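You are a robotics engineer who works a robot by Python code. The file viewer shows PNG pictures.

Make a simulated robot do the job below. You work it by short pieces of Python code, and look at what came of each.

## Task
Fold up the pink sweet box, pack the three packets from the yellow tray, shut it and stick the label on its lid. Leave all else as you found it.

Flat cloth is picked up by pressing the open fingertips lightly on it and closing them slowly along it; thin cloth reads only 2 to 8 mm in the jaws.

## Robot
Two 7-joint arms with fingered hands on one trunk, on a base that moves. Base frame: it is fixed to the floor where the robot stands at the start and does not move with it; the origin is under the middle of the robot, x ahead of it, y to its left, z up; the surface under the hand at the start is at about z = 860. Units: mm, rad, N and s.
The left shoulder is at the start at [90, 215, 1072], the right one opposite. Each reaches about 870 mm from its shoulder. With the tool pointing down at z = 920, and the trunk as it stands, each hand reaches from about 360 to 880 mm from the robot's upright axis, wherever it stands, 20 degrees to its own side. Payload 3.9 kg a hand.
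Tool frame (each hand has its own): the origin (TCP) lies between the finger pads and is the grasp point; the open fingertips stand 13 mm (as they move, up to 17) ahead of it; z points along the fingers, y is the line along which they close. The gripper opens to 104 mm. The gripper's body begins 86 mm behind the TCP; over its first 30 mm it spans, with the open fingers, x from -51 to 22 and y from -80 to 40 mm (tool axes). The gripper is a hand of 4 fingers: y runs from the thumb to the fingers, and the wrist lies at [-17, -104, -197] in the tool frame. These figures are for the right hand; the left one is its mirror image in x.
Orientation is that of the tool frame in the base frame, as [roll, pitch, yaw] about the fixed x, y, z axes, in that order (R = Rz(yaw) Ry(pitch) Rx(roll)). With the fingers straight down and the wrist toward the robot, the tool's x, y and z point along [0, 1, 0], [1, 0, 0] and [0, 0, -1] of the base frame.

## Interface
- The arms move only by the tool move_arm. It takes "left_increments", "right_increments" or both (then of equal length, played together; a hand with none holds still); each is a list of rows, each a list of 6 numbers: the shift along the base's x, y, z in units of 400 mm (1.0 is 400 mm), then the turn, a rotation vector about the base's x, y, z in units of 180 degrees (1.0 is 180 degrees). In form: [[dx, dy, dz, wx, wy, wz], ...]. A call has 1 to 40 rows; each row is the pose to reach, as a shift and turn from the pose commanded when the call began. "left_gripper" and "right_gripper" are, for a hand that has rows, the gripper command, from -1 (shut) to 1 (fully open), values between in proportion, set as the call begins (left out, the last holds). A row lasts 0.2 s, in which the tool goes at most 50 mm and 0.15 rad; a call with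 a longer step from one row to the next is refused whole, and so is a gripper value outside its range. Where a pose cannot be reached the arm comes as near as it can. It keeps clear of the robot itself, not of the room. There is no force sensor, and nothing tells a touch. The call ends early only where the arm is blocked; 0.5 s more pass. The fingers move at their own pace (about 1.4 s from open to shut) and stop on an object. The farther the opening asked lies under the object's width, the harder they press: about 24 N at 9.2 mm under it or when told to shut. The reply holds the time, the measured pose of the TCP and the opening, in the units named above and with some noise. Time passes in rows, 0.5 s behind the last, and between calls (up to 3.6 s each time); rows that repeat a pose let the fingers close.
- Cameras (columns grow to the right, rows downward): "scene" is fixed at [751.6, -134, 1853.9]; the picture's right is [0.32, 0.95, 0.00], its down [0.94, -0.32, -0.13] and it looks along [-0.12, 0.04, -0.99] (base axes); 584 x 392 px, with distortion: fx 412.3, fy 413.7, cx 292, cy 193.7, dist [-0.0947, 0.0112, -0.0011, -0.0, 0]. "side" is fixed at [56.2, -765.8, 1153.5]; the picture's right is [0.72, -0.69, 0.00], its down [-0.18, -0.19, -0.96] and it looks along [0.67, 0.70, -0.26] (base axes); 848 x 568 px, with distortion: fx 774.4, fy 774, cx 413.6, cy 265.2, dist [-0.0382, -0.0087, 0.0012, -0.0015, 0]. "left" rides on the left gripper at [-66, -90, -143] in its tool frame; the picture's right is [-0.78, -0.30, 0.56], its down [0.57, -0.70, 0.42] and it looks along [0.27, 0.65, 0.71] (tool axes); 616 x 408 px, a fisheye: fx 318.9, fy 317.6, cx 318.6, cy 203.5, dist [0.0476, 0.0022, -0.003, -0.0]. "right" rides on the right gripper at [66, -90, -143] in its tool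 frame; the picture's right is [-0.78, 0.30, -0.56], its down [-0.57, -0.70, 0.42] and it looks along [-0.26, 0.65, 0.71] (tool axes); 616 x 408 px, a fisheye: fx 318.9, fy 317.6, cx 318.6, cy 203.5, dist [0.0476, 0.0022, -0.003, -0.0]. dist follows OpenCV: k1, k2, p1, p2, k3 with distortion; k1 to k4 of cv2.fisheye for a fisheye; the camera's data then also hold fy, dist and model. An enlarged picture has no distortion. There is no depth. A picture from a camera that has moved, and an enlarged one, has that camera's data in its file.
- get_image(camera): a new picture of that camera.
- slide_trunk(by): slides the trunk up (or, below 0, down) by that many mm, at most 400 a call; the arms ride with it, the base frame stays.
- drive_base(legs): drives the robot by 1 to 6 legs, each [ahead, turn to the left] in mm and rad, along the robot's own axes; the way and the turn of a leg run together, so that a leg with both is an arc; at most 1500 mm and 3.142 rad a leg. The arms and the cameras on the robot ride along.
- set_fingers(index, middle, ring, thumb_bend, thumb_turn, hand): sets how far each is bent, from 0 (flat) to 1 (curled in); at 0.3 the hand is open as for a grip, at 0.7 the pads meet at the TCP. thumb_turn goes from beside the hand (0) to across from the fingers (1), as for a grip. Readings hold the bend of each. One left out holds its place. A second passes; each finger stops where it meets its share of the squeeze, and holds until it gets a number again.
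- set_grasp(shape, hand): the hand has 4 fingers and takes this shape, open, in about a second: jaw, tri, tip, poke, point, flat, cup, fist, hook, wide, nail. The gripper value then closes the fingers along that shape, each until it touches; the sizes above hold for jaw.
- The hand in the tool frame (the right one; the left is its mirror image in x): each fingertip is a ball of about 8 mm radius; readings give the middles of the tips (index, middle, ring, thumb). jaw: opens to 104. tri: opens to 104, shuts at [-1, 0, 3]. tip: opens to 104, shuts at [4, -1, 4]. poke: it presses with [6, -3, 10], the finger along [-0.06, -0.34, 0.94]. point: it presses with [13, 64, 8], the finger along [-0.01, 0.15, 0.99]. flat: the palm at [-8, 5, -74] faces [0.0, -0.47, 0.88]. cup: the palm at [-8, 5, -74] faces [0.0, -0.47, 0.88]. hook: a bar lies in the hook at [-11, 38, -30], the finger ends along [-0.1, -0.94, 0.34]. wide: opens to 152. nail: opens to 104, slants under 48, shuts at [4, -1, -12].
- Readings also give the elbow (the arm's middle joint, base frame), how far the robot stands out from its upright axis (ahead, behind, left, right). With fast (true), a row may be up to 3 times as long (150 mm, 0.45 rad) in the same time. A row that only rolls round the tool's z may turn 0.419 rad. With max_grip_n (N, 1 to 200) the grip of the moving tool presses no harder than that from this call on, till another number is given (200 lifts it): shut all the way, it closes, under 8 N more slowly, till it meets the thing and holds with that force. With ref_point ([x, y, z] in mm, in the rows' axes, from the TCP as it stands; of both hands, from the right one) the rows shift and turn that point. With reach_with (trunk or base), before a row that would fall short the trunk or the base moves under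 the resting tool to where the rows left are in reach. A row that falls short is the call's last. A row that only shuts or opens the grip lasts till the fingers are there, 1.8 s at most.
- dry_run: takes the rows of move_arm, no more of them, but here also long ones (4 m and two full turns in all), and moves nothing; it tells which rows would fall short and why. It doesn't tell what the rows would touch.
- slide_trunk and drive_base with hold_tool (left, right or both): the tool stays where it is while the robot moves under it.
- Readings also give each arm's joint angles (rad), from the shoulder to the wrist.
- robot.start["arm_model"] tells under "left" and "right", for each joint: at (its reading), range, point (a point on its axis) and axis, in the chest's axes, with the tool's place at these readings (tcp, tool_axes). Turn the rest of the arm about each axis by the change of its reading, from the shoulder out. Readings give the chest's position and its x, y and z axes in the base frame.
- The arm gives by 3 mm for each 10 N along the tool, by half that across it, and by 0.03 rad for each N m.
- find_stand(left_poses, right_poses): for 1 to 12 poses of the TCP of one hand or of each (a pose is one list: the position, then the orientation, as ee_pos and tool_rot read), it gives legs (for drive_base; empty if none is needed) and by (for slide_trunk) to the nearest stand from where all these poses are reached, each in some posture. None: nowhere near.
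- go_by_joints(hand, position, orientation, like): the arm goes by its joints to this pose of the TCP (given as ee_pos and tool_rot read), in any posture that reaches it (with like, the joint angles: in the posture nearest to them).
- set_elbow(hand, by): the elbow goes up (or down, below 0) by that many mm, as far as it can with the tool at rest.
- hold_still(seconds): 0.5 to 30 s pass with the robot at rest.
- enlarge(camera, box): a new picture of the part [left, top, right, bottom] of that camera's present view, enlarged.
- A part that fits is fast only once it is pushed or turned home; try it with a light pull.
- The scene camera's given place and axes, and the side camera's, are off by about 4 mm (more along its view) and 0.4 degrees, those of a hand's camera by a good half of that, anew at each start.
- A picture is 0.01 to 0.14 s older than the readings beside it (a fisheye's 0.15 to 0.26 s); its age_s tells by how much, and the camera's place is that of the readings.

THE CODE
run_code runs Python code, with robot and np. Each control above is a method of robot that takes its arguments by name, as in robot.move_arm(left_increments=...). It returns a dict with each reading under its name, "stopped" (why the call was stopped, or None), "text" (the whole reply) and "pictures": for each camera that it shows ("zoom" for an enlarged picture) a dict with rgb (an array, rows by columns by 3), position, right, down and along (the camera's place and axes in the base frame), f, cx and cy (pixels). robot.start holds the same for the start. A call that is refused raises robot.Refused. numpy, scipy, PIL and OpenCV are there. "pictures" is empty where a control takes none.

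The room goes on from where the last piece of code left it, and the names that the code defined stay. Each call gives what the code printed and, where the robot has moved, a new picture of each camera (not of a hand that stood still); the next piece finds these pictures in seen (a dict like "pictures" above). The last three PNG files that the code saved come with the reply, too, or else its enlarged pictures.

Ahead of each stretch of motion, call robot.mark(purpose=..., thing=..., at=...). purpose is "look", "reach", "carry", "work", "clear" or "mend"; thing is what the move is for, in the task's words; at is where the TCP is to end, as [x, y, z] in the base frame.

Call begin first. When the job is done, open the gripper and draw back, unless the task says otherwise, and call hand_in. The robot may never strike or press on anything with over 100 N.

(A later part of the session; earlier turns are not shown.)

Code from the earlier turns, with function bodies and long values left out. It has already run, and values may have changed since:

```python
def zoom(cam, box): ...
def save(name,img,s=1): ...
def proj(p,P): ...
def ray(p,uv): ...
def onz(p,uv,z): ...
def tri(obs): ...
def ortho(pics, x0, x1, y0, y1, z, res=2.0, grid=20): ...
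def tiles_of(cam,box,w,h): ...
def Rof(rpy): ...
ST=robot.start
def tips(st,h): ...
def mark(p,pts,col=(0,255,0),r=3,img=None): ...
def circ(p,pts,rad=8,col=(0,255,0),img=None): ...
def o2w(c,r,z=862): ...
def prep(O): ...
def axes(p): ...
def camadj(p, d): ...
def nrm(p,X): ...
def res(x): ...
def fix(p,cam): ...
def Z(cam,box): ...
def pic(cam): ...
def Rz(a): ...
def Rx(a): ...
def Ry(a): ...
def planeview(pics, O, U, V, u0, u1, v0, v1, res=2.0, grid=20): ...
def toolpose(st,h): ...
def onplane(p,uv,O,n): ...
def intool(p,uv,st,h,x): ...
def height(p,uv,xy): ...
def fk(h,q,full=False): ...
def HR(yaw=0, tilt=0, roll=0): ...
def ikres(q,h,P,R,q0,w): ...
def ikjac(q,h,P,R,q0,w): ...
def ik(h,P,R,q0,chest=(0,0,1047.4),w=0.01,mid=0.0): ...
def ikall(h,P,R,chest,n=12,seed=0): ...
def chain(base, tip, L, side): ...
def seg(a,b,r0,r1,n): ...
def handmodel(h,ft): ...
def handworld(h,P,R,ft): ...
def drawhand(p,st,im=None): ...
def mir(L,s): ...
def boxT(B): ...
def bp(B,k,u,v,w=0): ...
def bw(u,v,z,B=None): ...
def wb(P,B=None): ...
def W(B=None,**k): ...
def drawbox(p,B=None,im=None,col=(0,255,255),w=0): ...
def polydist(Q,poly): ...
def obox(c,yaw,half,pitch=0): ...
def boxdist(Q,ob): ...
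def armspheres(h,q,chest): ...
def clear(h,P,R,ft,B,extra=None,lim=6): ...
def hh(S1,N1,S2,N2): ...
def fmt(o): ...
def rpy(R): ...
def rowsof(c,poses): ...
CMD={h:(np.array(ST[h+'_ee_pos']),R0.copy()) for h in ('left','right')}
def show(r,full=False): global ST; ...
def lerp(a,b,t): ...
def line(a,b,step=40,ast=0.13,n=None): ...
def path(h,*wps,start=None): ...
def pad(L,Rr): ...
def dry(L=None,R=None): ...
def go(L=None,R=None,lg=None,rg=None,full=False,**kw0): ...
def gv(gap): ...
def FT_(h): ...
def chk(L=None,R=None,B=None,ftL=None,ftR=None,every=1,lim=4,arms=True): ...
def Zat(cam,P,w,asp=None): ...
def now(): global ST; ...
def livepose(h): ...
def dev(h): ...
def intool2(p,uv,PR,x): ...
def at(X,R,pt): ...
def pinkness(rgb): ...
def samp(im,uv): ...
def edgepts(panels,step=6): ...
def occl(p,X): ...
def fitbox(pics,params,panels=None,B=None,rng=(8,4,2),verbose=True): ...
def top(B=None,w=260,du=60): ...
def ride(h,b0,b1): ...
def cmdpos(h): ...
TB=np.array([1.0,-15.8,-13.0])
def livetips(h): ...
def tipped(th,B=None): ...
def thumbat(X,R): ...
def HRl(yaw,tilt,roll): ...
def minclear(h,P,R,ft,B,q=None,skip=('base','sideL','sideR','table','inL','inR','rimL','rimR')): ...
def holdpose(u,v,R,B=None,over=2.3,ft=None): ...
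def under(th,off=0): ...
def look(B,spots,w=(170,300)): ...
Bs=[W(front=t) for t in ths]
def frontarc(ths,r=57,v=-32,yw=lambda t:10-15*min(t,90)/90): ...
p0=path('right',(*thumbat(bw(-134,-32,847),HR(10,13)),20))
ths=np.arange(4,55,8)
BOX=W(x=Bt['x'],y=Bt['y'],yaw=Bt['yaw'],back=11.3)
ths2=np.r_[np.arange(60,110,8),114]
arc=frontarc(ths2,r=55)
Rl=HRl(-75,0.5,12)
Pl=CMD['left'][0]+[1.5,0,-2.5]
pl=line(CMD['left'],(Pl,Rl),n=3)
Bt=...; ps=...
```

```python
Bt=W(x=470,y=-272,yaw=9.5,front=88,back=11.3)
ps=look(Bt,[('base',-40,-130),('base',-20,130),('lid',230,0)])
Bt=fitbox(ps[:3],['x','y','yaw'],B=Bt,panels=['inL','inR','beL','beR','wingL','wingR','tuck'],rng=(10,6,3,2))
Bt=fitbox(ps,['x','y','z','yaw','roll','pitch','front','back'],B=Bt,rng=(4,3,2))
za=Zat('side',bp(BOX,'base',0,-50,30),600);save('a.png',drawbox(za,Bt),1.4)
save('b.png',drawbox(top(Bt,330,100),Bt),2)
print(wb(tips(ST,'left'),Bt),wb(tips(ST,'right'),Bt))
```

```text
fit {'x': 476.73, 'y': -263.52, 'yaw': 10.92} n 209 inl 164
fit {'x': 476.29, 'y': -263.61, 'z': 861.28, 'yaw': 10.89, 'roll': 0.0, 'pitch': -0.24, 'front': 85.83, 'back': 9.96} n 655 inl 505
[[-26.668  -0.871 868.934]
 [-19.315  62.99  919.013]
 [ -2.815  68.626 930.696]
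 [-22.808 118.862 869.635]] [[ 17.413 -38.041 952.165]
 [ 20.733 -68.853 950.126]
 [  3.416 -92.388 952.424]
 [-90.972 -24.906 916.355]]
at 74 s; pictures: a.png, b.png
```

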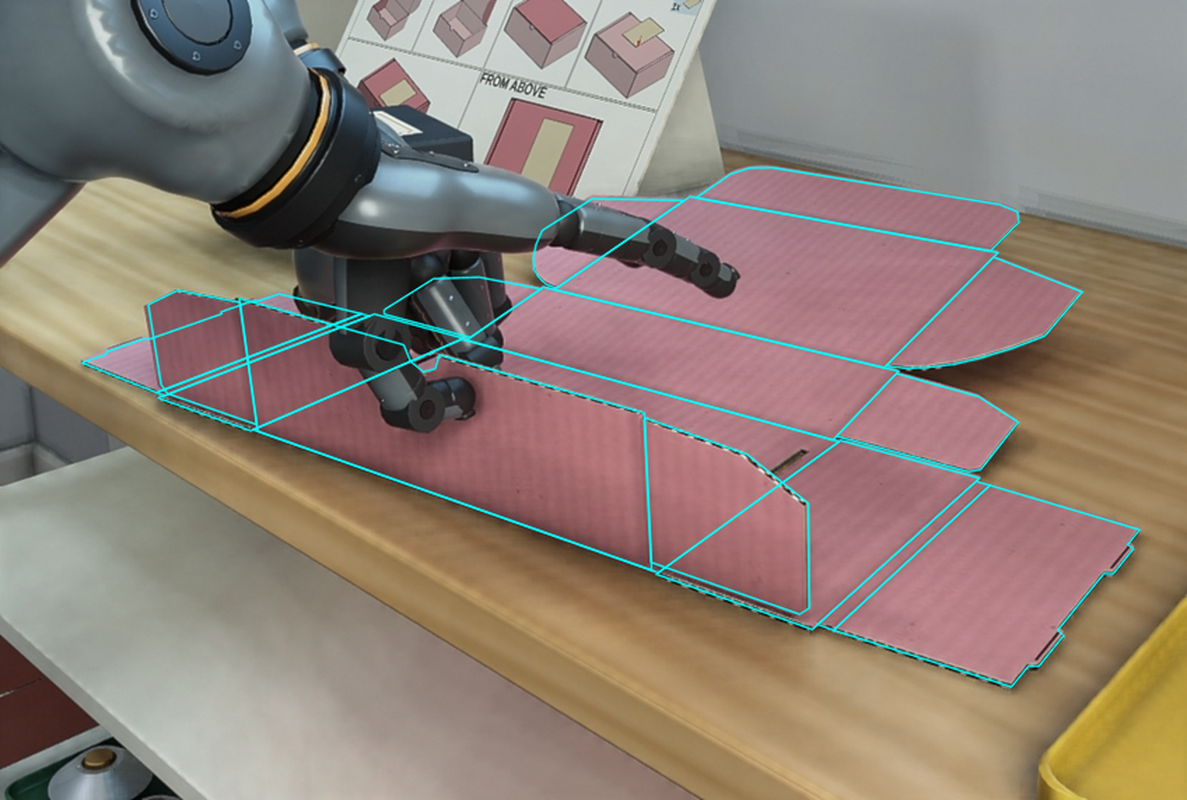

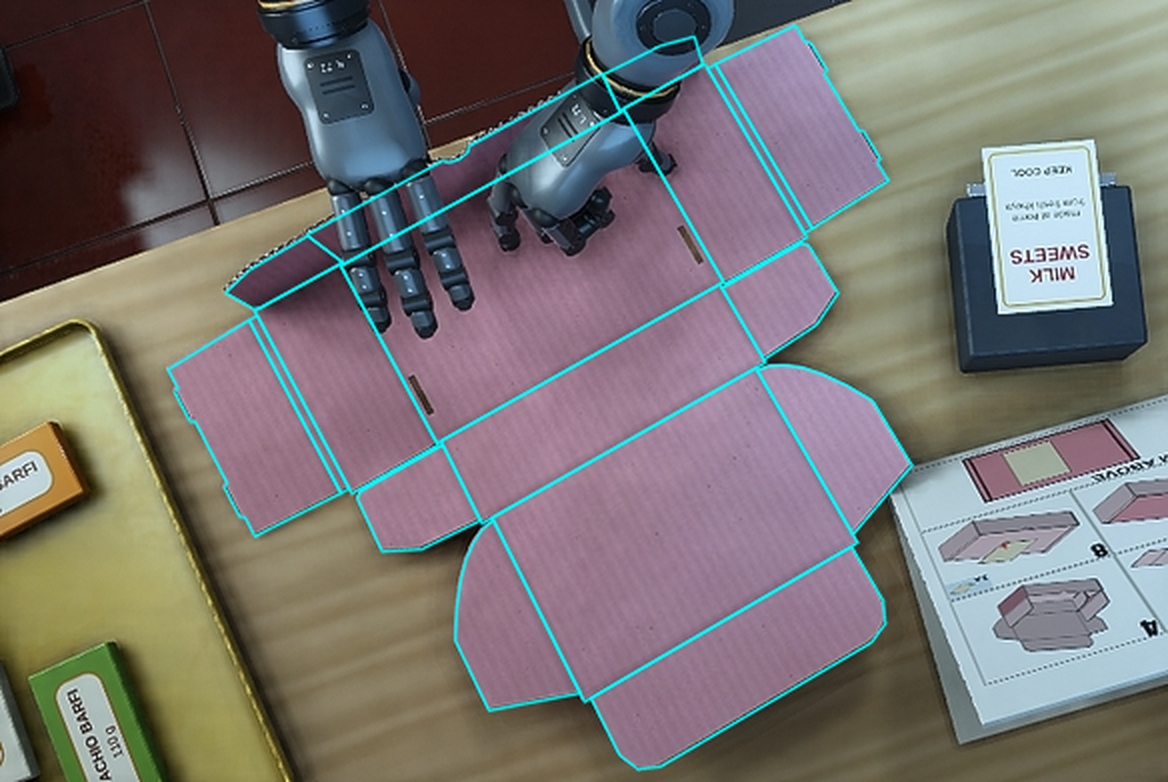

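```python
BOX=W(x=476.3,y=-263.6,yaw=10.9,front=86,back=10)
ftl=FT_('left');P0,R0_=CMD['left'];mid=(ftl[0]+ftl[3])/2;Xm=P0+R0_@mid
Rl=HRl(-75,-1.6,-2);Pl=Xm+[1.0,0,-4.5]-Rl@mid
print((P0+ftl@R0_.T)[[0,3]],(Pl+ftl@Rl.T)[[0,3]])
pl=line(CMD['left'],(Pl,Rl),n=4)
print(wb(CMD['right'][0]+CMD['right'][1]@TB))
def frontarc(ths,r=55,v=-25,yw=-5,pen=3):
    return [thumbat(bp(W(front=t),'front',-74-r,v,-9.9+pen),HR(yw,13)) for t in ths]
arc=[CMD['right']]*4+frontarc([91,96,101])
chk(pl,arc+frontarc([109,117]),B=[BOX]*4+[W(front=t) for t in (91,96,101,109,117)],lim=5,every=2)
dry(pl,arc+frontarc([109,117]))
```

```text
[[ 448.525 -268.597  864.713]
 [ 430.036 -150.251  866.671]] [[ 449.398 -268.603  859.605]
 [ 431.162 -150.245  862.778]]
[-87.161 -25.75  915.772]
0  |L indextip/base:-7 thumbtip/sideL:-6 thumbtip/base:-4 indextip/table:-4 thumbtip/table:-3 index/base:-2 thumb/sideL:0 thumb/base:0 index/table:1 thumb/table:3 |R thumbtip/front:1 
2  |L indextip/base:-8 thumbtip/sideL:-8 indextip/table:-7 thumbtip/base:-6 thumbtip/table:-5 index/base:-4 thumb/sideL:-2 thumb/base:-1 index/table:-1 thumb/table:1 |R thumbtip/front:1 
4  |L thumbtip/sideL:-9 indextip/table:-8 indextip/base:-7 thumbtip/base:-6 thumbtip/table:-6 index/base:-6 thumb/sideL:-3 index/table:-3 thumb/base:-2 thumb/table:0 |R thumbtip/front:-1 thumb/front:5 
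6  |L thumbtip/sideL:-9 indextip/table:-8 indextip/base:-7 thumbtip/base:-6 thumbtip/table:-6 index/base:-6 thumb/sideL:-3 index/table:-3 thumb/base:-2 thumb/table:0 |R thumbtip/front:-1 thumb/front:5 
8  |L thumbtip/sideL:-9 indextip/table:-8 indextip/base:-7 thumbtip/base:-6 thumbtip/table:-6 index/base:-6 thumb/sideL:-3 index/table:-3 thumb/base:-2 thumb/table:0 index/front:3 |R thumbtip/front:-2 thumb/front:4 
q end [ 1.41  0.3  -1.48  1.39  1.44 -0.72  0.09] [-0.08  0.63 -0.14  2.26  0.2  -1.22  0.57]
DRY ['every row is in reach']
at 74 s; pictures: scene, side
```

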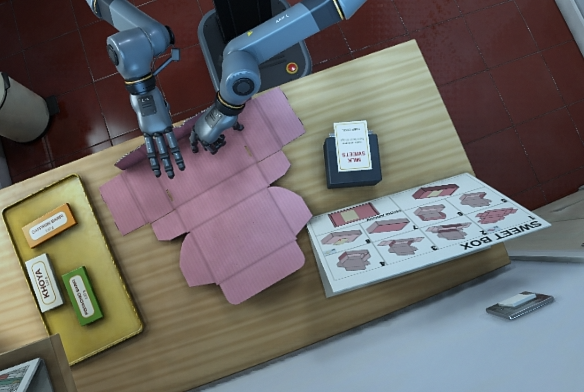

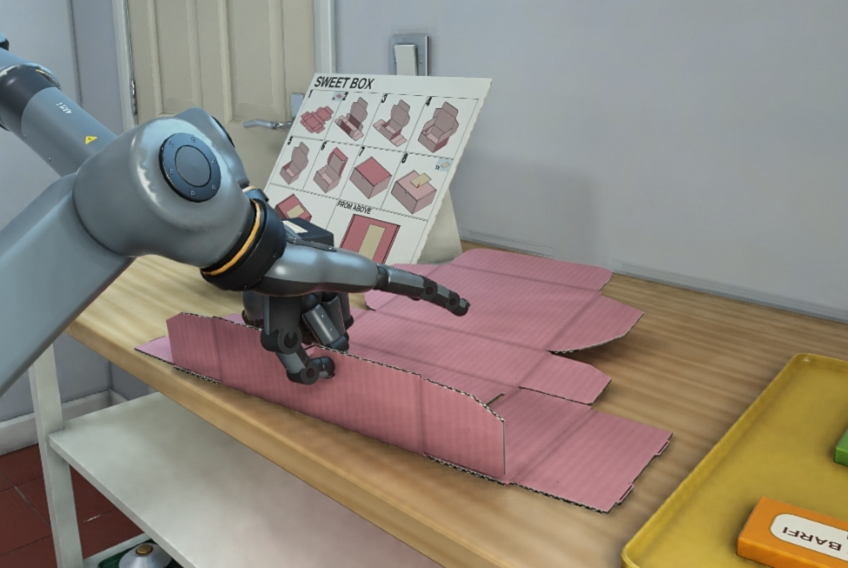

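```python
def quick(B,params,spots=(('base',-40,-130),('base',-20,130),('lid',230,0)),rng=(6,4,2),planar=True,extra=(),img=True):
    ps=look(B,spots)+list(extra)
    if planar: B=fitbox(ps[:len(spots)],['x','y','yaw'],B=B,panels=planar if isinstance(planar,list) else ['inL','inR','sideL','sideR'],rng=(12,6,3,2),verbose=False)
    B=fitbox(ps,params,B=B,rng=rng)
    if img:
        za=Zat('side',bp(B,'base',20,-40,50),620);save('a.png',drawbox(za,B),1.4)
        save('b.png',drawbox(top(B,300,50),B),2)
    return B
go(pl,arc,full=True)
Bt=quick(W(front=98),['x','y','yaw','front','back'])
```

```text
t 75.9 stopped None chest [-87.6, 0.7, 1179.0]
  left [ 446.9 -209.9  870.4] dev [ 1.5 -1.8  8. ] [-1.  -0.2 -0.1] gap 106.9 q [ 1.43  0.31 -1.5   1.4   1.46 -0.69  0.09]
     fingers [0.32, 0.93, 0.95, 0.29, 0.98] [[-11.7, 59.5, 1.5], [10.5, -2.7, -46.2], [29.4, -6.9, -54.2], [1.2, -61.4, 1.3]] [291.8, 200.6, 1151.1]
  right [ 429.  -304.9  909.6] dev [-1.2 -0.9  1.9] [-0.1 -0.1  0. ] gap 99.3 q [-0.14  0.63 -0.12  2.31  0.2  -1.22  0.56]
     fingers [0.0, 0.0, 0.0, 0.5, 1.0] [[17.4, 95.4, -23.3], [-11.3, 106.3, -18.6], [-38.7, 96.9, -23.1], [-0.7, -16.5, -12.2]] [-30.6, -389.9, 941.5]
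  TXT ["left joints allow a turn about the tool's z of: [0.698, -1.047]", "right joints allow a turn about the tool's z of: [1.047, -4.189]"]
fit {'x': 476.45, 'y': -263.51, 'yaw': 10.99, 'front': 101.8, 'back': 10.14} n 730 inl 452
at 76 s; pictures: scene, right, left, side, a.png, b.png
```

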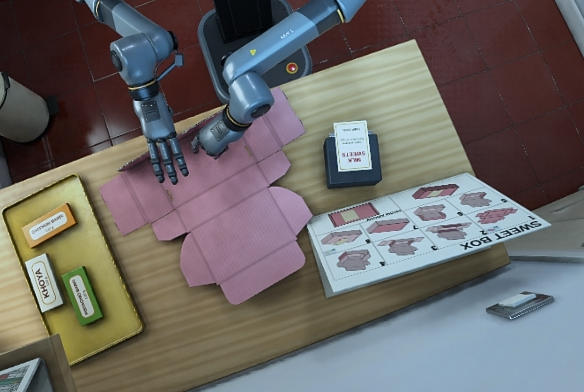

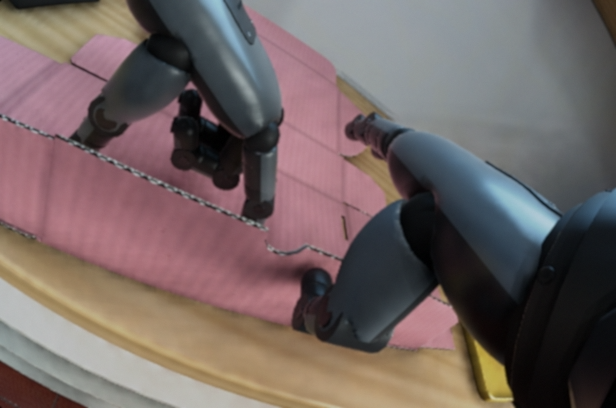

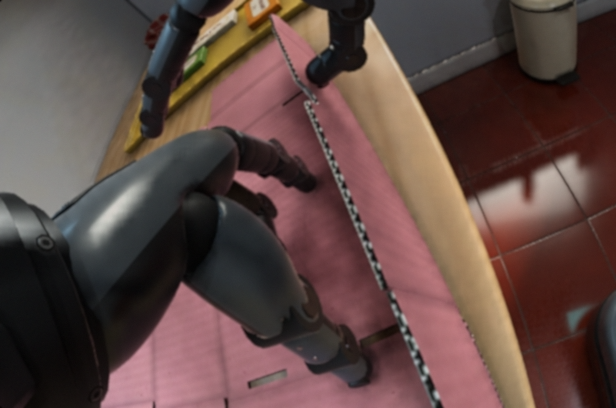

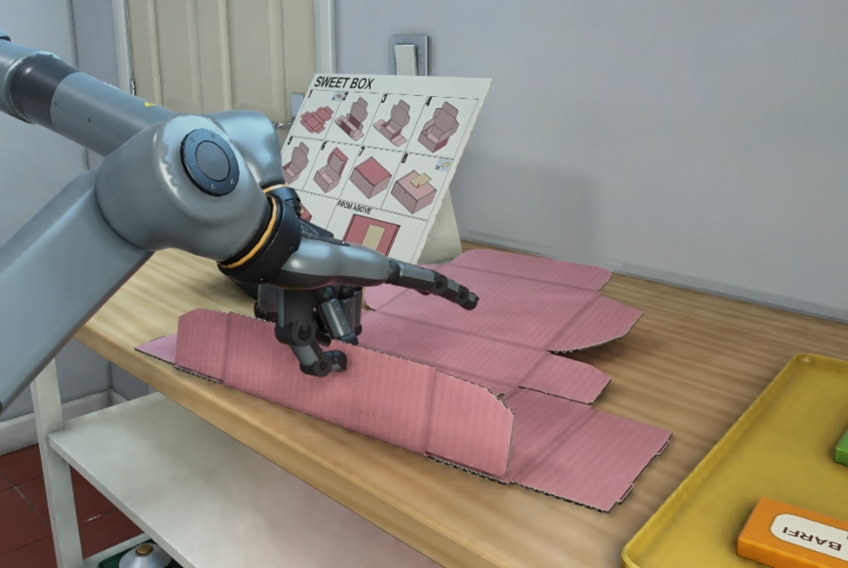

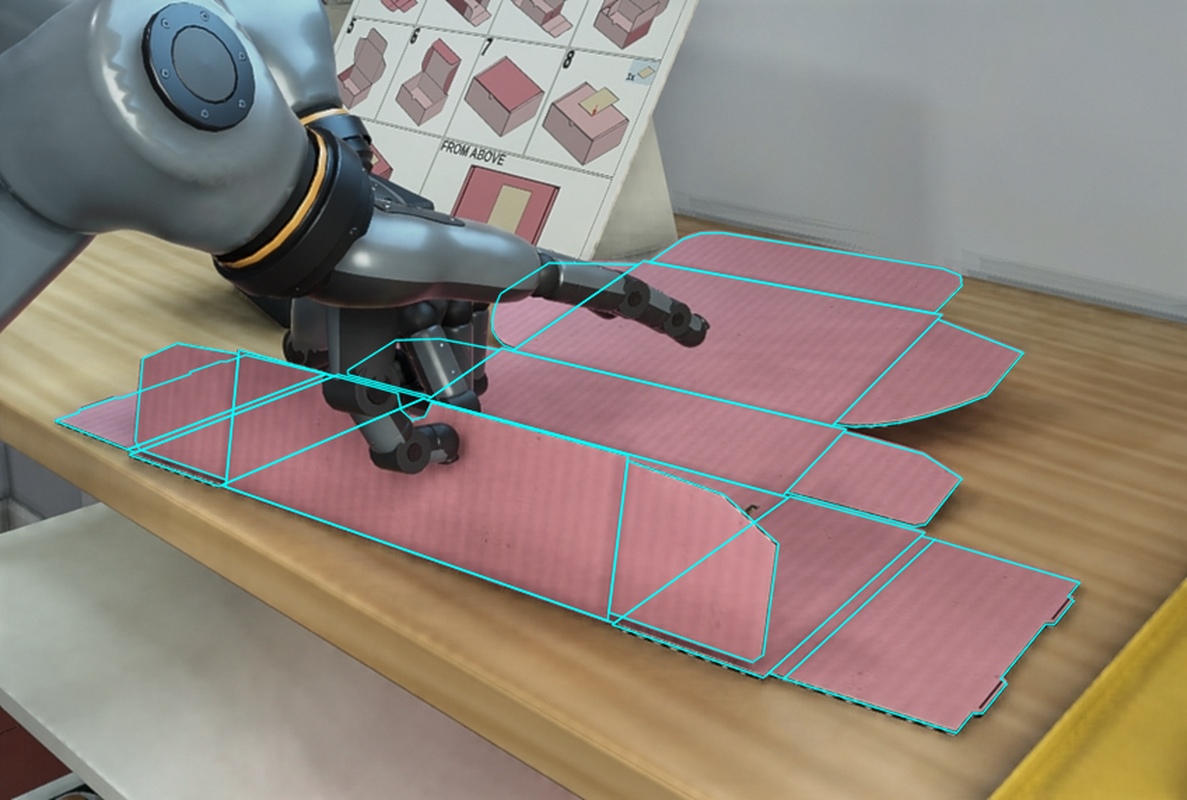

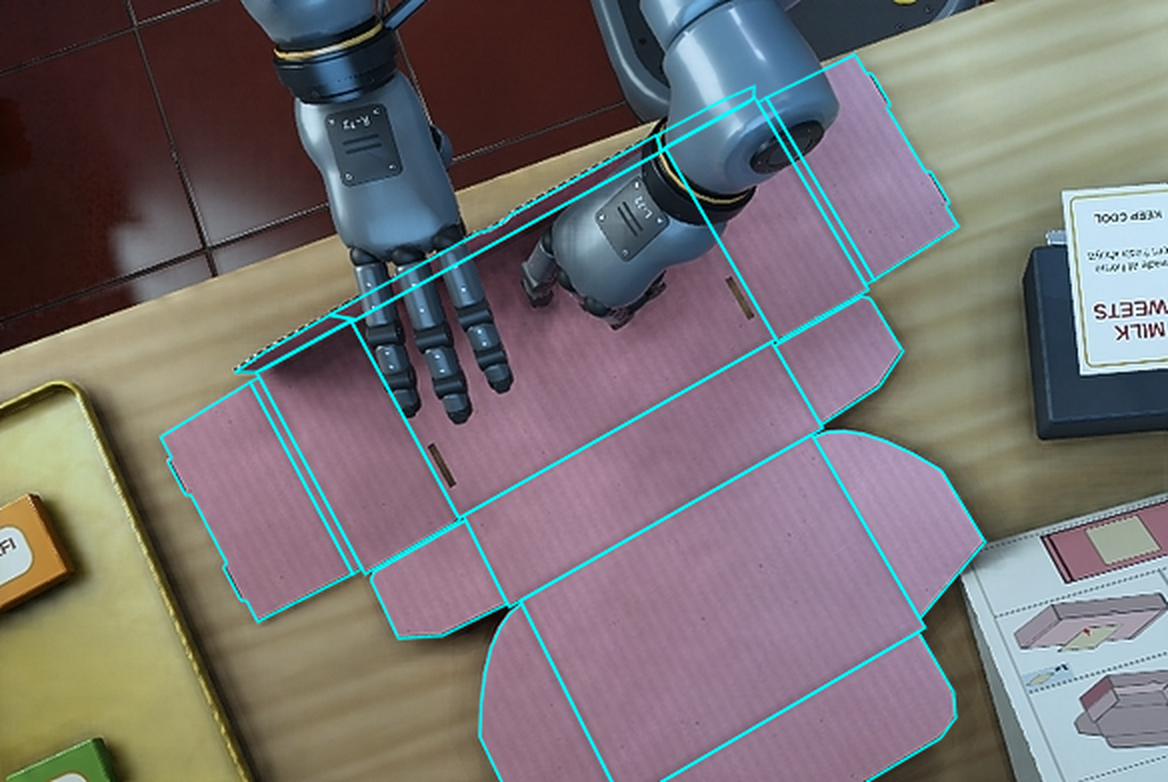

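```python
arc=frontarc([106,111,115.5],r=54)
go(None,arc)
Bt=quick(W(front=115),['front'],planar=False,img=False)
go(None,frontarc([105,95,85,74],pen=0))
Bt=quick(W(front=88),['x','y','yaw','front','back'],rng=(12,6,3,2))
```

```text
t 76.8 stopped None chest [-87.6, 0.8, 1179.0]
  left [ 446.9 -209.9  870.4] dev [ 1.5 -1.8  8. ] [-1.  -0.2 -0.1] gap 106.9 q [ 1.43  0.31 -1.5   1.4   1.46 -0.69  0.09]
  right [ 441.8 -302.4  906.1] dev [-1.4 -0.9  2. ] [-0.1 -0.1 -0.1] gap 99.1 q [-0.1   0.62 -0.14  2.26  0.19 -1.21  0.57]
  TXT ["right joints allow a turn about the tool's z of: [0.873, -4.014]"]
fit {'front': 121.15} n 604 inl 377
t 78.8 stopped None chest [-87.2, 1.0, 1179.0]
  left [ 446.9 -209.9  870.3] dev [ 1.5 -1.8  7.9] [-1.1 -0.2 -0.1] gap 106.9 q [ 1.43  0.31 -1.5   1.4   1.46 -0.69  0.09]
  right [ 403.1 -310.1  902.4] dev [ 0.8 -0.7 -0.1] [-0.1 -0.1  0. ] gap 98.0 q [-0.25  0.62 -0.09  2.37  0.19 -1.18  0.55]
  TXT ["right joints allow a turn about the tool's z of: [1.222, -4.189]"]
fit {'x': 476.44, 'y': -263.46, 'yaw': 10.98, 'front': 73.52, 'back': 10.16} n 648 inl 511
at 79 s; pictures: scene, right, side, a.png, b.png
```

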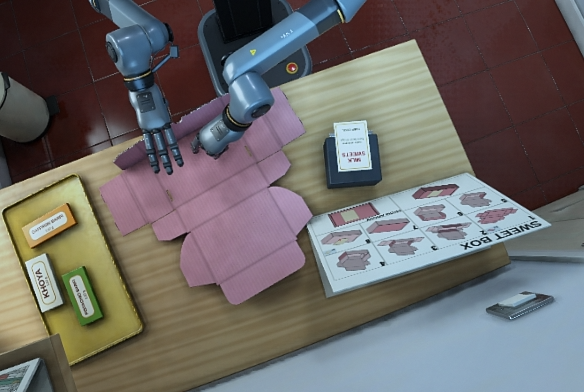

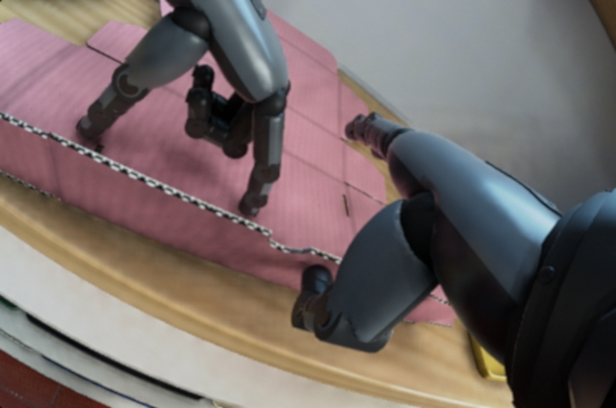

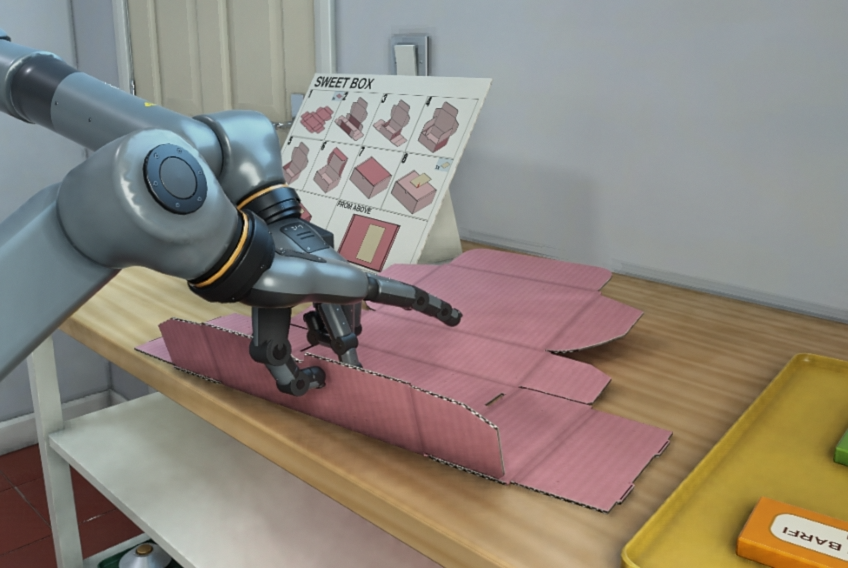

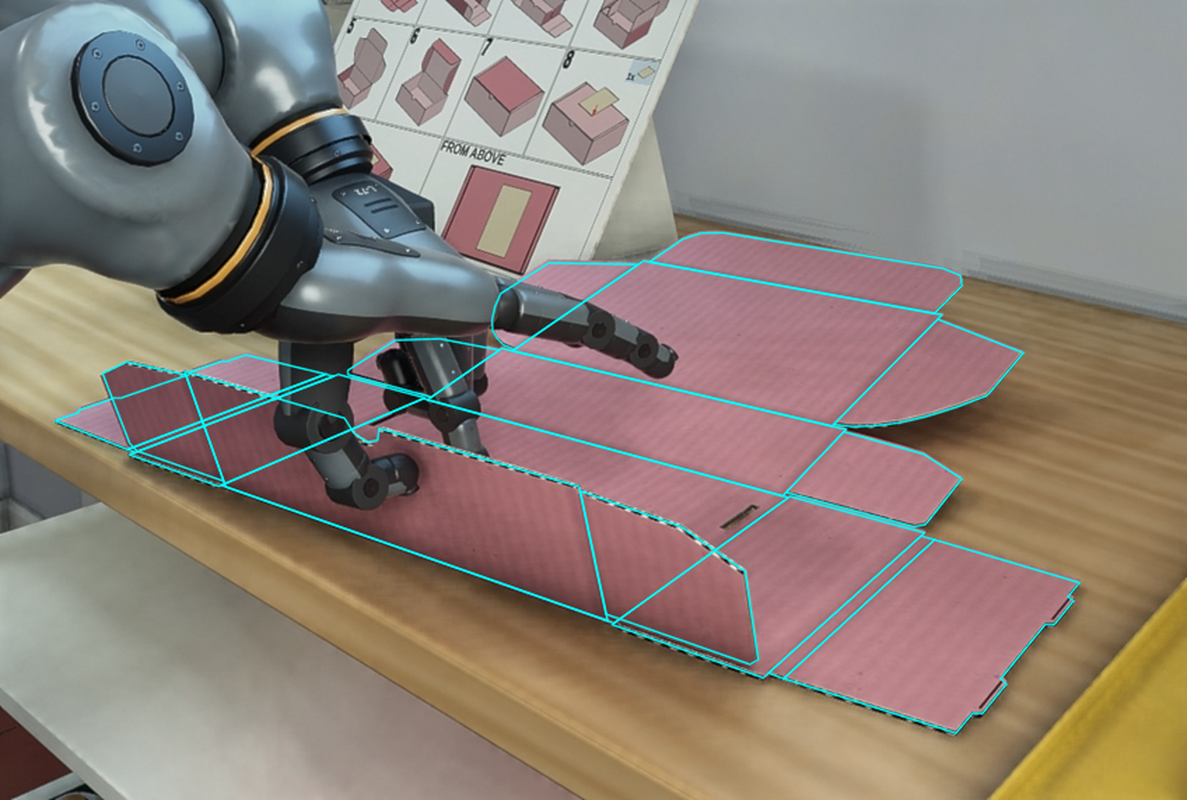

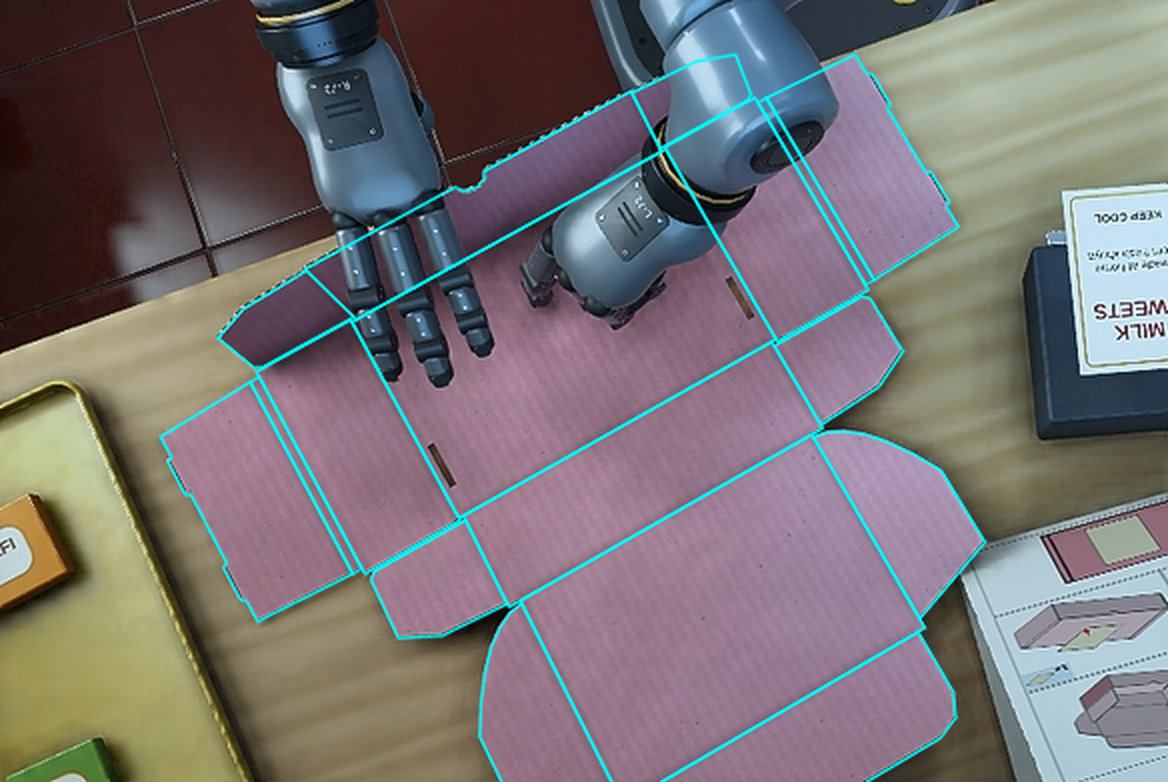

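```python
print(ST['right_fingertips'])
go(None,frontarc([64,54],pen=0),full=True)
Bt=quick(W(front=66),['front'],planar=False,rng=(12,6,3,2),img=False)
Bt=fitbox([pic('left'),pic('right'),Zat('side',bp(Bt,'front',-120,-120),300)],['front'],B=Bt,panels=['front','feL','feR'],rng=(4,2))
za=Zat('side',bp(Bt,'front',-120,-60),300);save('a.png',drawbox(za,Bt),1.2)
```

```text
[[17.4, 95.4, -23.3], [-11.3, 106.3, -18.6], [-38.7, 96.9, -23.1], [0.0, -16.0, -13.2]]
t 79.6 stopped None chest [-87.1, 1.0, 1179.0]
  left [ 446.9 -210.   870.3] dev [ 1.5 -1.9  7.9] [-1.1 -0.2 -0.1] gap 106.9 q [ 1.43  0.31 -1.5   1.4   1.46 -0.69  0.09]
     fingers [0.32, 0.93, 0.95, 0.29, 0.98] [[-11.7, 59.5, 1.5], [10.5, -2.7, -46.2], [29.4, -6.9, -54.2], [1.2, -61.4, 1.3]] [291.8, 200.6, 1151.1]
  right [ 387.1 -313.2  891.2] dev [ 0.2 -0.8  0.1] [-0.1 -0.1 -0.1] gap 97.9 q [-0.32  0.61 -0.09  2.39  0.17 -1.14  0.54]
     fingers [0.0, 0.0, 0.0, 0.5, 1.0] [[17.4, 95.4, -23.3], [-11.3, 106.3, -18.6], [-38.7, 96.9, -23.1], [0.5, -15.7, -12.8]] [-83.2, -385.7, 945.9]
  TXT ["right joints allow a turn about the tool's z of: [1.222, -4.189]"]
fit {'front': 57.47} n 637 inl 461
fit {'front': 57.62} n 152 inl 99
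at 80 s; pictures: scene, right, side, a.png
```

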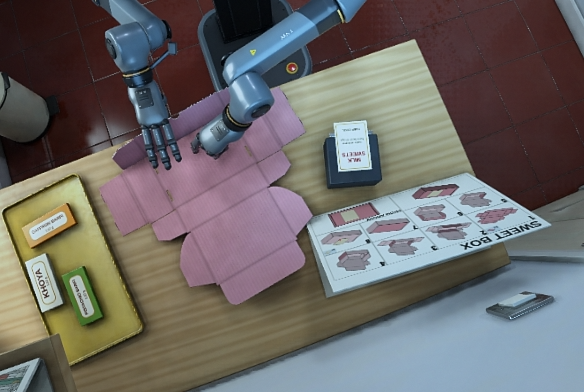

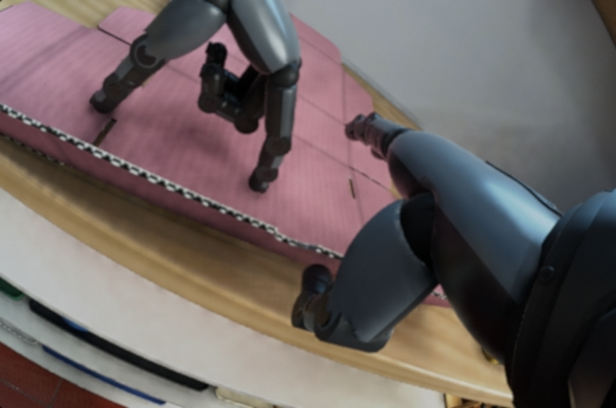

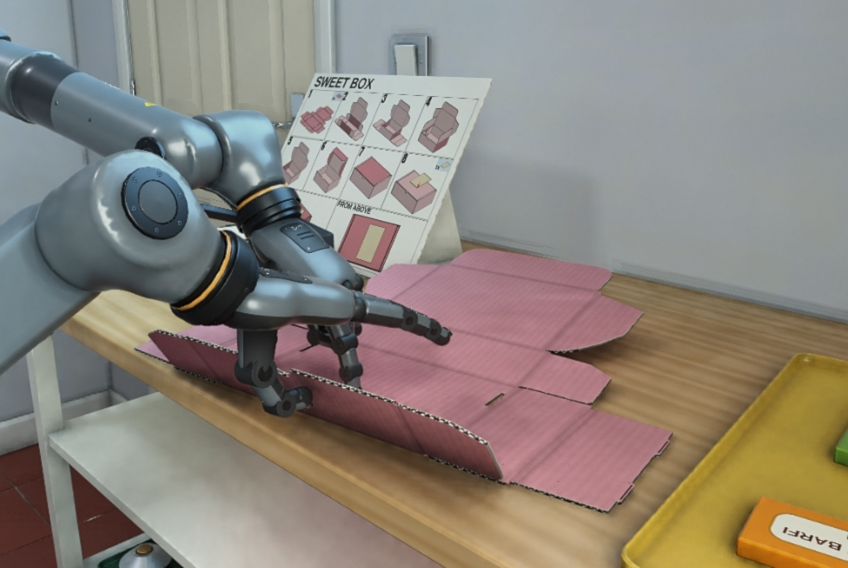

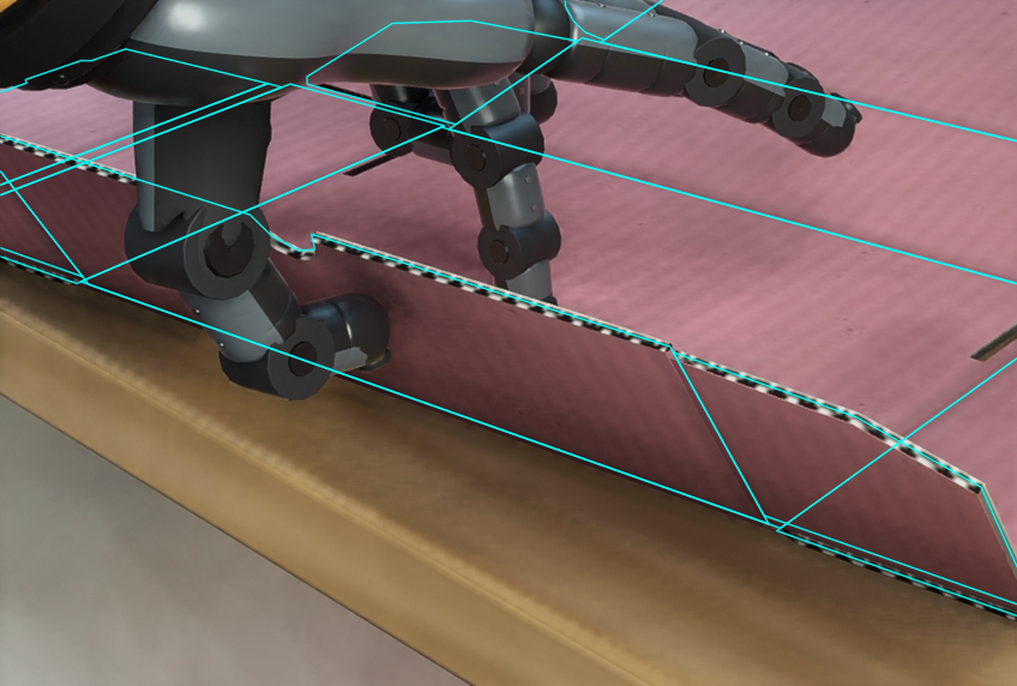

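```python
BOX=W(x=476.4,y=-263.5,yaw=10.95,front=57.5,back=10.1)
du=Rz(np.radians(BOX['yaw']))[:,0]
Pl,Rl=CMD['left'];PL1=Pl+du*52+[0,-6,0]
pl=path('left',(Pl+[0,0,16]+du*4,Rl,8),(PL1+[0,0,16]-du*4,Rl,22),(PL1+[0,0,8],Rl,8),(PL1,Rl,4))
def frontarc(ths,r=55,v=-42,yw=-5,pen=3,tl=lambda t:13-8*max(0,t-100)/60):
    return [thumbat(bp(W(front=t),'front',-74-r,v,-9.9+pen),HR(yw,tl(t))) for t in ths]
p0=line(CMD['right'],frontarc([52],pen=0)[0],n=len(pl))
ths=[62,74,86,98,110,120,130,138];ths2=[146,154,160,165]
chk(pl,p0+frontarc(ths+ths2),B=[BOX]*len(p0)+[W(front=t) for t in ths+ths2],lim=-5,every=3)
chk([pl[-1]],frontarc([165]),B=[W(front=165)],lim=10)
dry(pl,p0+frontarc(ths+ths2))
```

```text
0  |L indextip/base:-6 |R  
3  |L  |R  
6  |L  |R  
9  |L thumbtip/base:-9 thumbtip/sideL:-8 indextip/table:-8 indextip/base:-7 thumbtip/table:-6 index/base:-6 |R  
12  |L thumbtip/base:-9 thumbtip/sideL:-8 indextip/table:-8 indextip/base:-7 thumbtip/table:-6 index/base:-6 |R  
15  |L thumbtip/base:-9 thumbtip/sideL:-8 indextip/table:-8 indextip/base:-7 thumbtip/table:-6 index/base:-6 |R  
18  |L thumbtip/base:-9 thumbtip/sideL:-8 indextip/table:-8 indextip/base:-7 thumbtip/table:-6 index/base:-6 |R  
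20  |L thumbtip/base:-9 thumbtip/sideL:-8 indextip/table:-8 indextip/base:-7 thumbtip/table:-6 index/base:-6 |R  
q end [ 1.42  0.18 -1.42  1.09  1.62 -0.77 -0.19] [ 0.08  0.64 -0.18  2.03  0.33 -1.28  0.53]
0  |L thumbtip/base:-9 thumbtip/sideL:-8 indextip/table:-8 indextip/base:-7 thumbtip/table:-6 index/base:-6 thumb/base:-3 index/table:-3 thumb/sideL:-2 thumb/table:0 |R thumbtip/front:-3 thumb/front:0 
q end [ 1.41  0.18 -1.41  1.09  1.61 -0.77 -0.19] [ 0.08  0.62 -0.16  2.03  0.32 -1.29  0.51]
DRY ['every row is in reach']
at 80 s; pictures: scene, side
```

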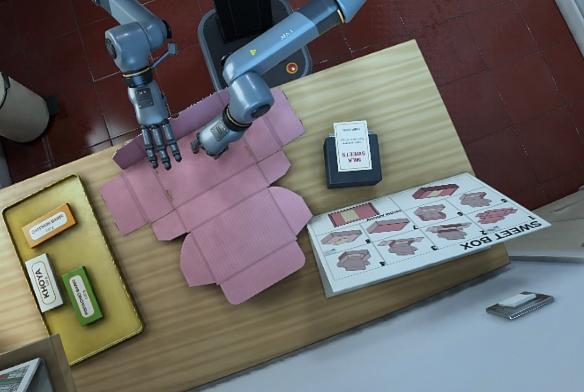

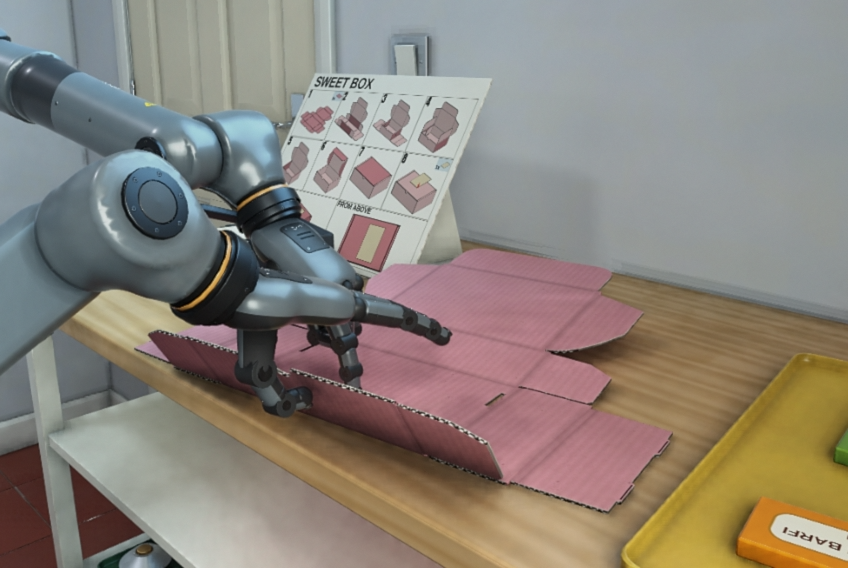

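```python
PL1=Pl+du*52+[2,-13,0]
pl=path('left',(Pl+[0,0,16]+du*4,Rl,8),(PL1+[0,0,16]-du*4,Rl,22),(PL1+[0,0,8],Rl,8),(PL1,Rl,4))
p0=line(CMD['right'],frontarc([52],pen=0,v=-46)[0],n=len(pl))
robot.mark(purpose='work',thing='front wall of the pink sweet box, creased flat',at=frontarc([160],v=-46)[0][0].round().tolist())
go(pl,p0+frontarc(ths,v=-46),full=True)
Bt=quick(W(front=138),['x','y','yaw','front'],rng=(8,5,3,2))
```

```text
t 83.6 stopped None chest [-87.7, 1.5, 1179.8]
  left [ 499.8 -212.4  872.4] dev [ 1.3 -1.1 10. ] [-1.7 -0.3 -0.1] gap 99.4 q [ 1.42  0.17 -1.4   1.06  1.63 -0.76 -0.22]
     fingers [0.35, 0.93, 0.95, 0.3, 0.98] [[-13.1, 53.5, 2.3], [10.5, -2.7, -46.2], [29.4, -6.9, -54.2], [-0.2, -59.8, 0.7]] [285.3, 164.0, 1140.7]
  right [ 462.8 -318.7  896.6] dev [-2.6 -0.4  3.9] [-0.3 -0.1  0.2] gap 98.5 q [ 0.01  0.66 -0.13  2.13  0.32 -1.26  0.53]
     fingers [0.0, 0.0, 0.0, 0.5, 1.0] [[17.4, 95.4, -23.3], [-11.3, 106.3, -18.6], [-38.7, 96.9, -23.1], [0.0, -15.7, -12.9]] [15.8, -396.9, 950.6]
  TXT ["left joints allow a turn about the tool's z of: [0.349, -1.222]", "right joints allow a turn about the tool's z of: [1.047, -3.84]"]
fit {'x': 479.67, 'y': -264.33, 'yaw': 12.11, 'front': 140.21} n 660 inl 402
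at 84 s; pictures: scene, right, left, side, a.png, b.png
```

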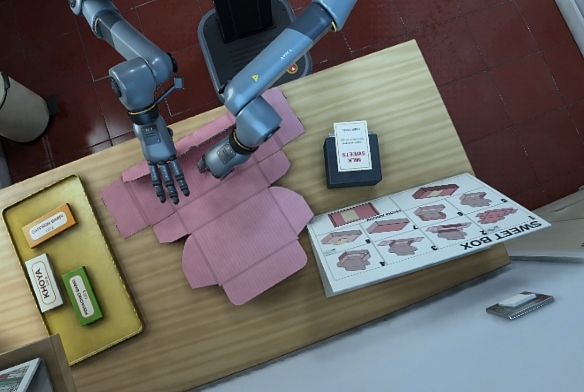

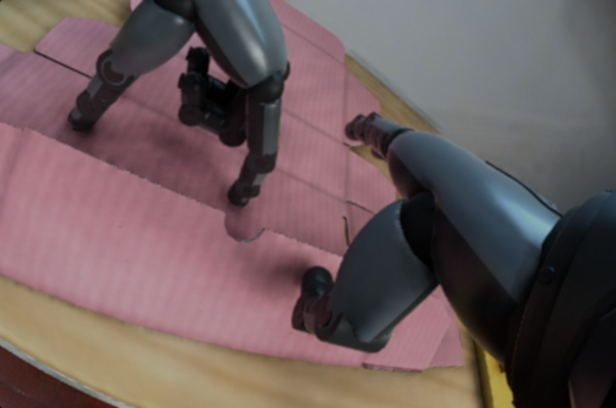

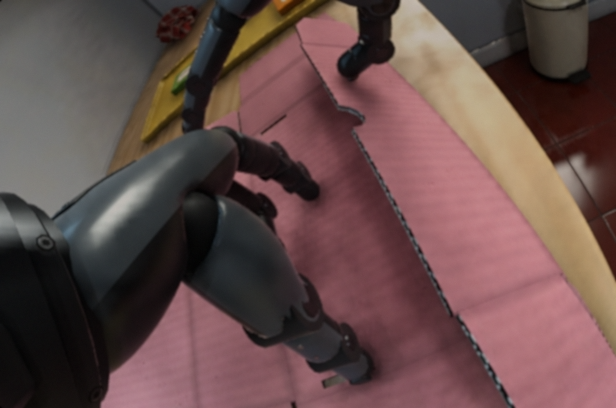

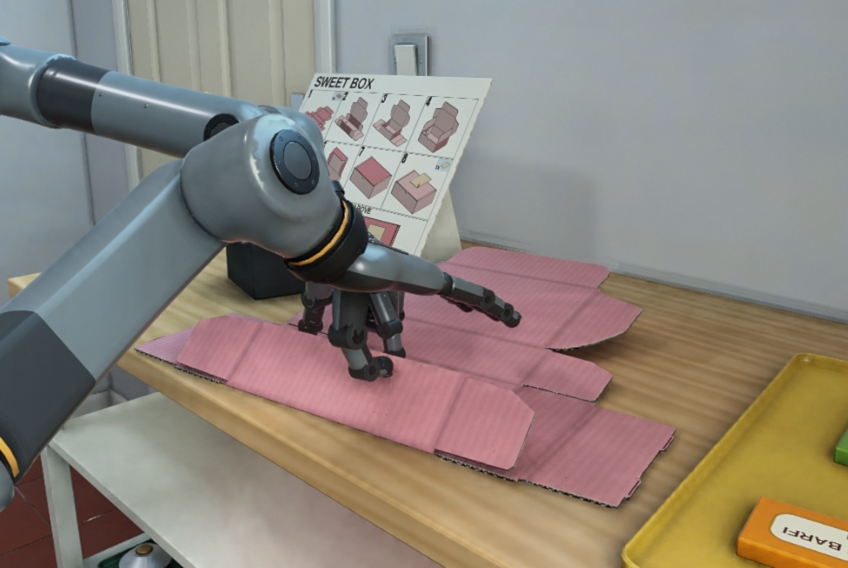

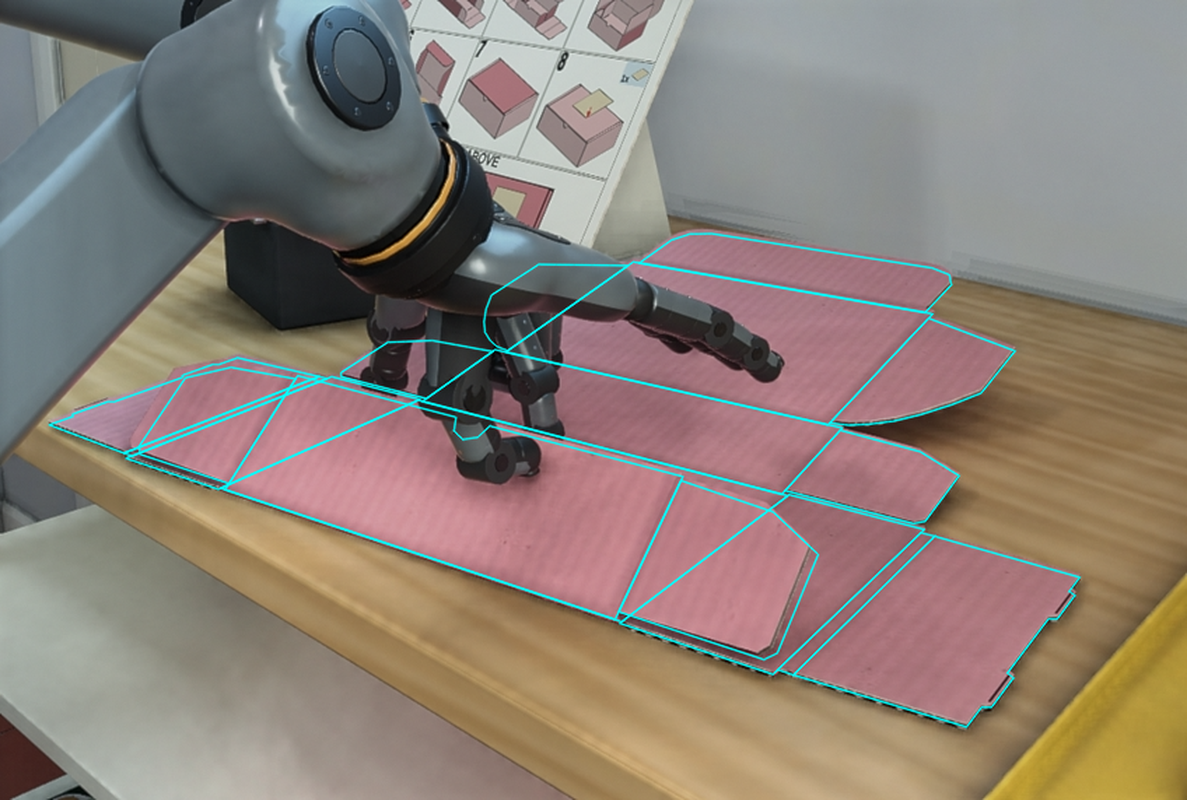

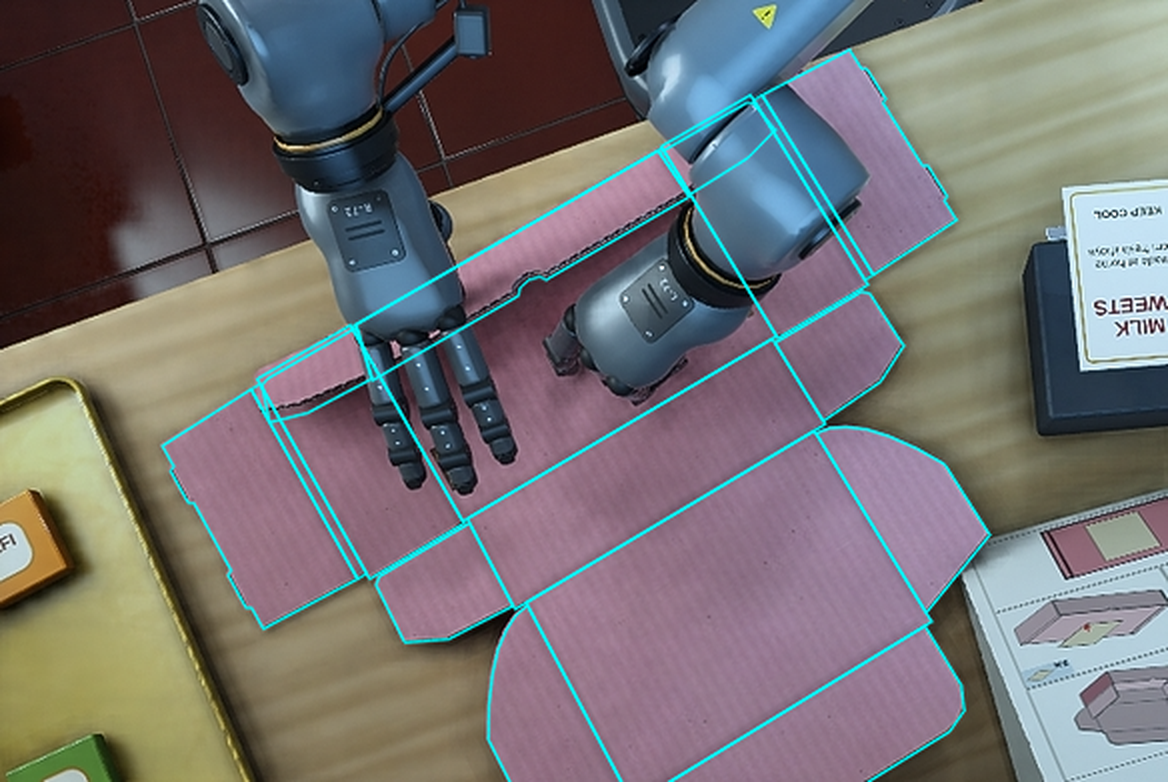

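```python
BOX=W(x=479.7,y=-264.3,yaw=12.1)
arc=frontarc([146,153,159],v=-44,r=54,pen=4.5)
go(None,arc,full=True)
Bt=quick(W(front=158),['x','y','yaw','front','feL','feR'],rng=(8,5,3,2),planar=False)
```

```text
t 84.5 stopped None chest [-91.5, 1.2, 1179.3]
  left [ 498.8 -210.8  870.7] dev [0.3 0.5 8.3] [-1.3 -0.6  0.2] gap 100.6 q [ 1.42  0.17 -1.4   1.06  1.63 -0.76 -0.21]
     fingers [0.35, 0.93, 0.95, 0.3, 0.98] [[-12.2, 54.9, 2.3], [10.5, -2.7, -46.2], [29.4, -6.9, -54.2], [1.4, -59.2, 0.7]] [286.9, 163.7, 1140.8]
  right [ 476.8 -317.5  886.3] dev [-3.9 -2.4 11.9] [-0.2 -0.7  0.2] gap 96.7 q [ 0.08  0.65 -0.16  2.05  0.34 -1.28  0.52]
     fingers [0.0, 0.0, 0.0, 0.5, 1.0] [[17.4, 95.4, -23.3], [-11.3, 106.3, -18.6], [-38.7, 96.9, -23.1], [-1.4, -14.1, -16.1]] [37.2, -394.0, 951.7]
  TXT ["right joints allow a turn about the tool's z of: [0.873, -3.84]"]
fit {'x': 488.24, 'y': -263.49, 'yaw': 15.44, 'front': 96.14, 'feL': 885.06, 'feR': -6.42} n 573 inl 323
at 84 s; pictures: scene, right, side, a.png, b.png
```

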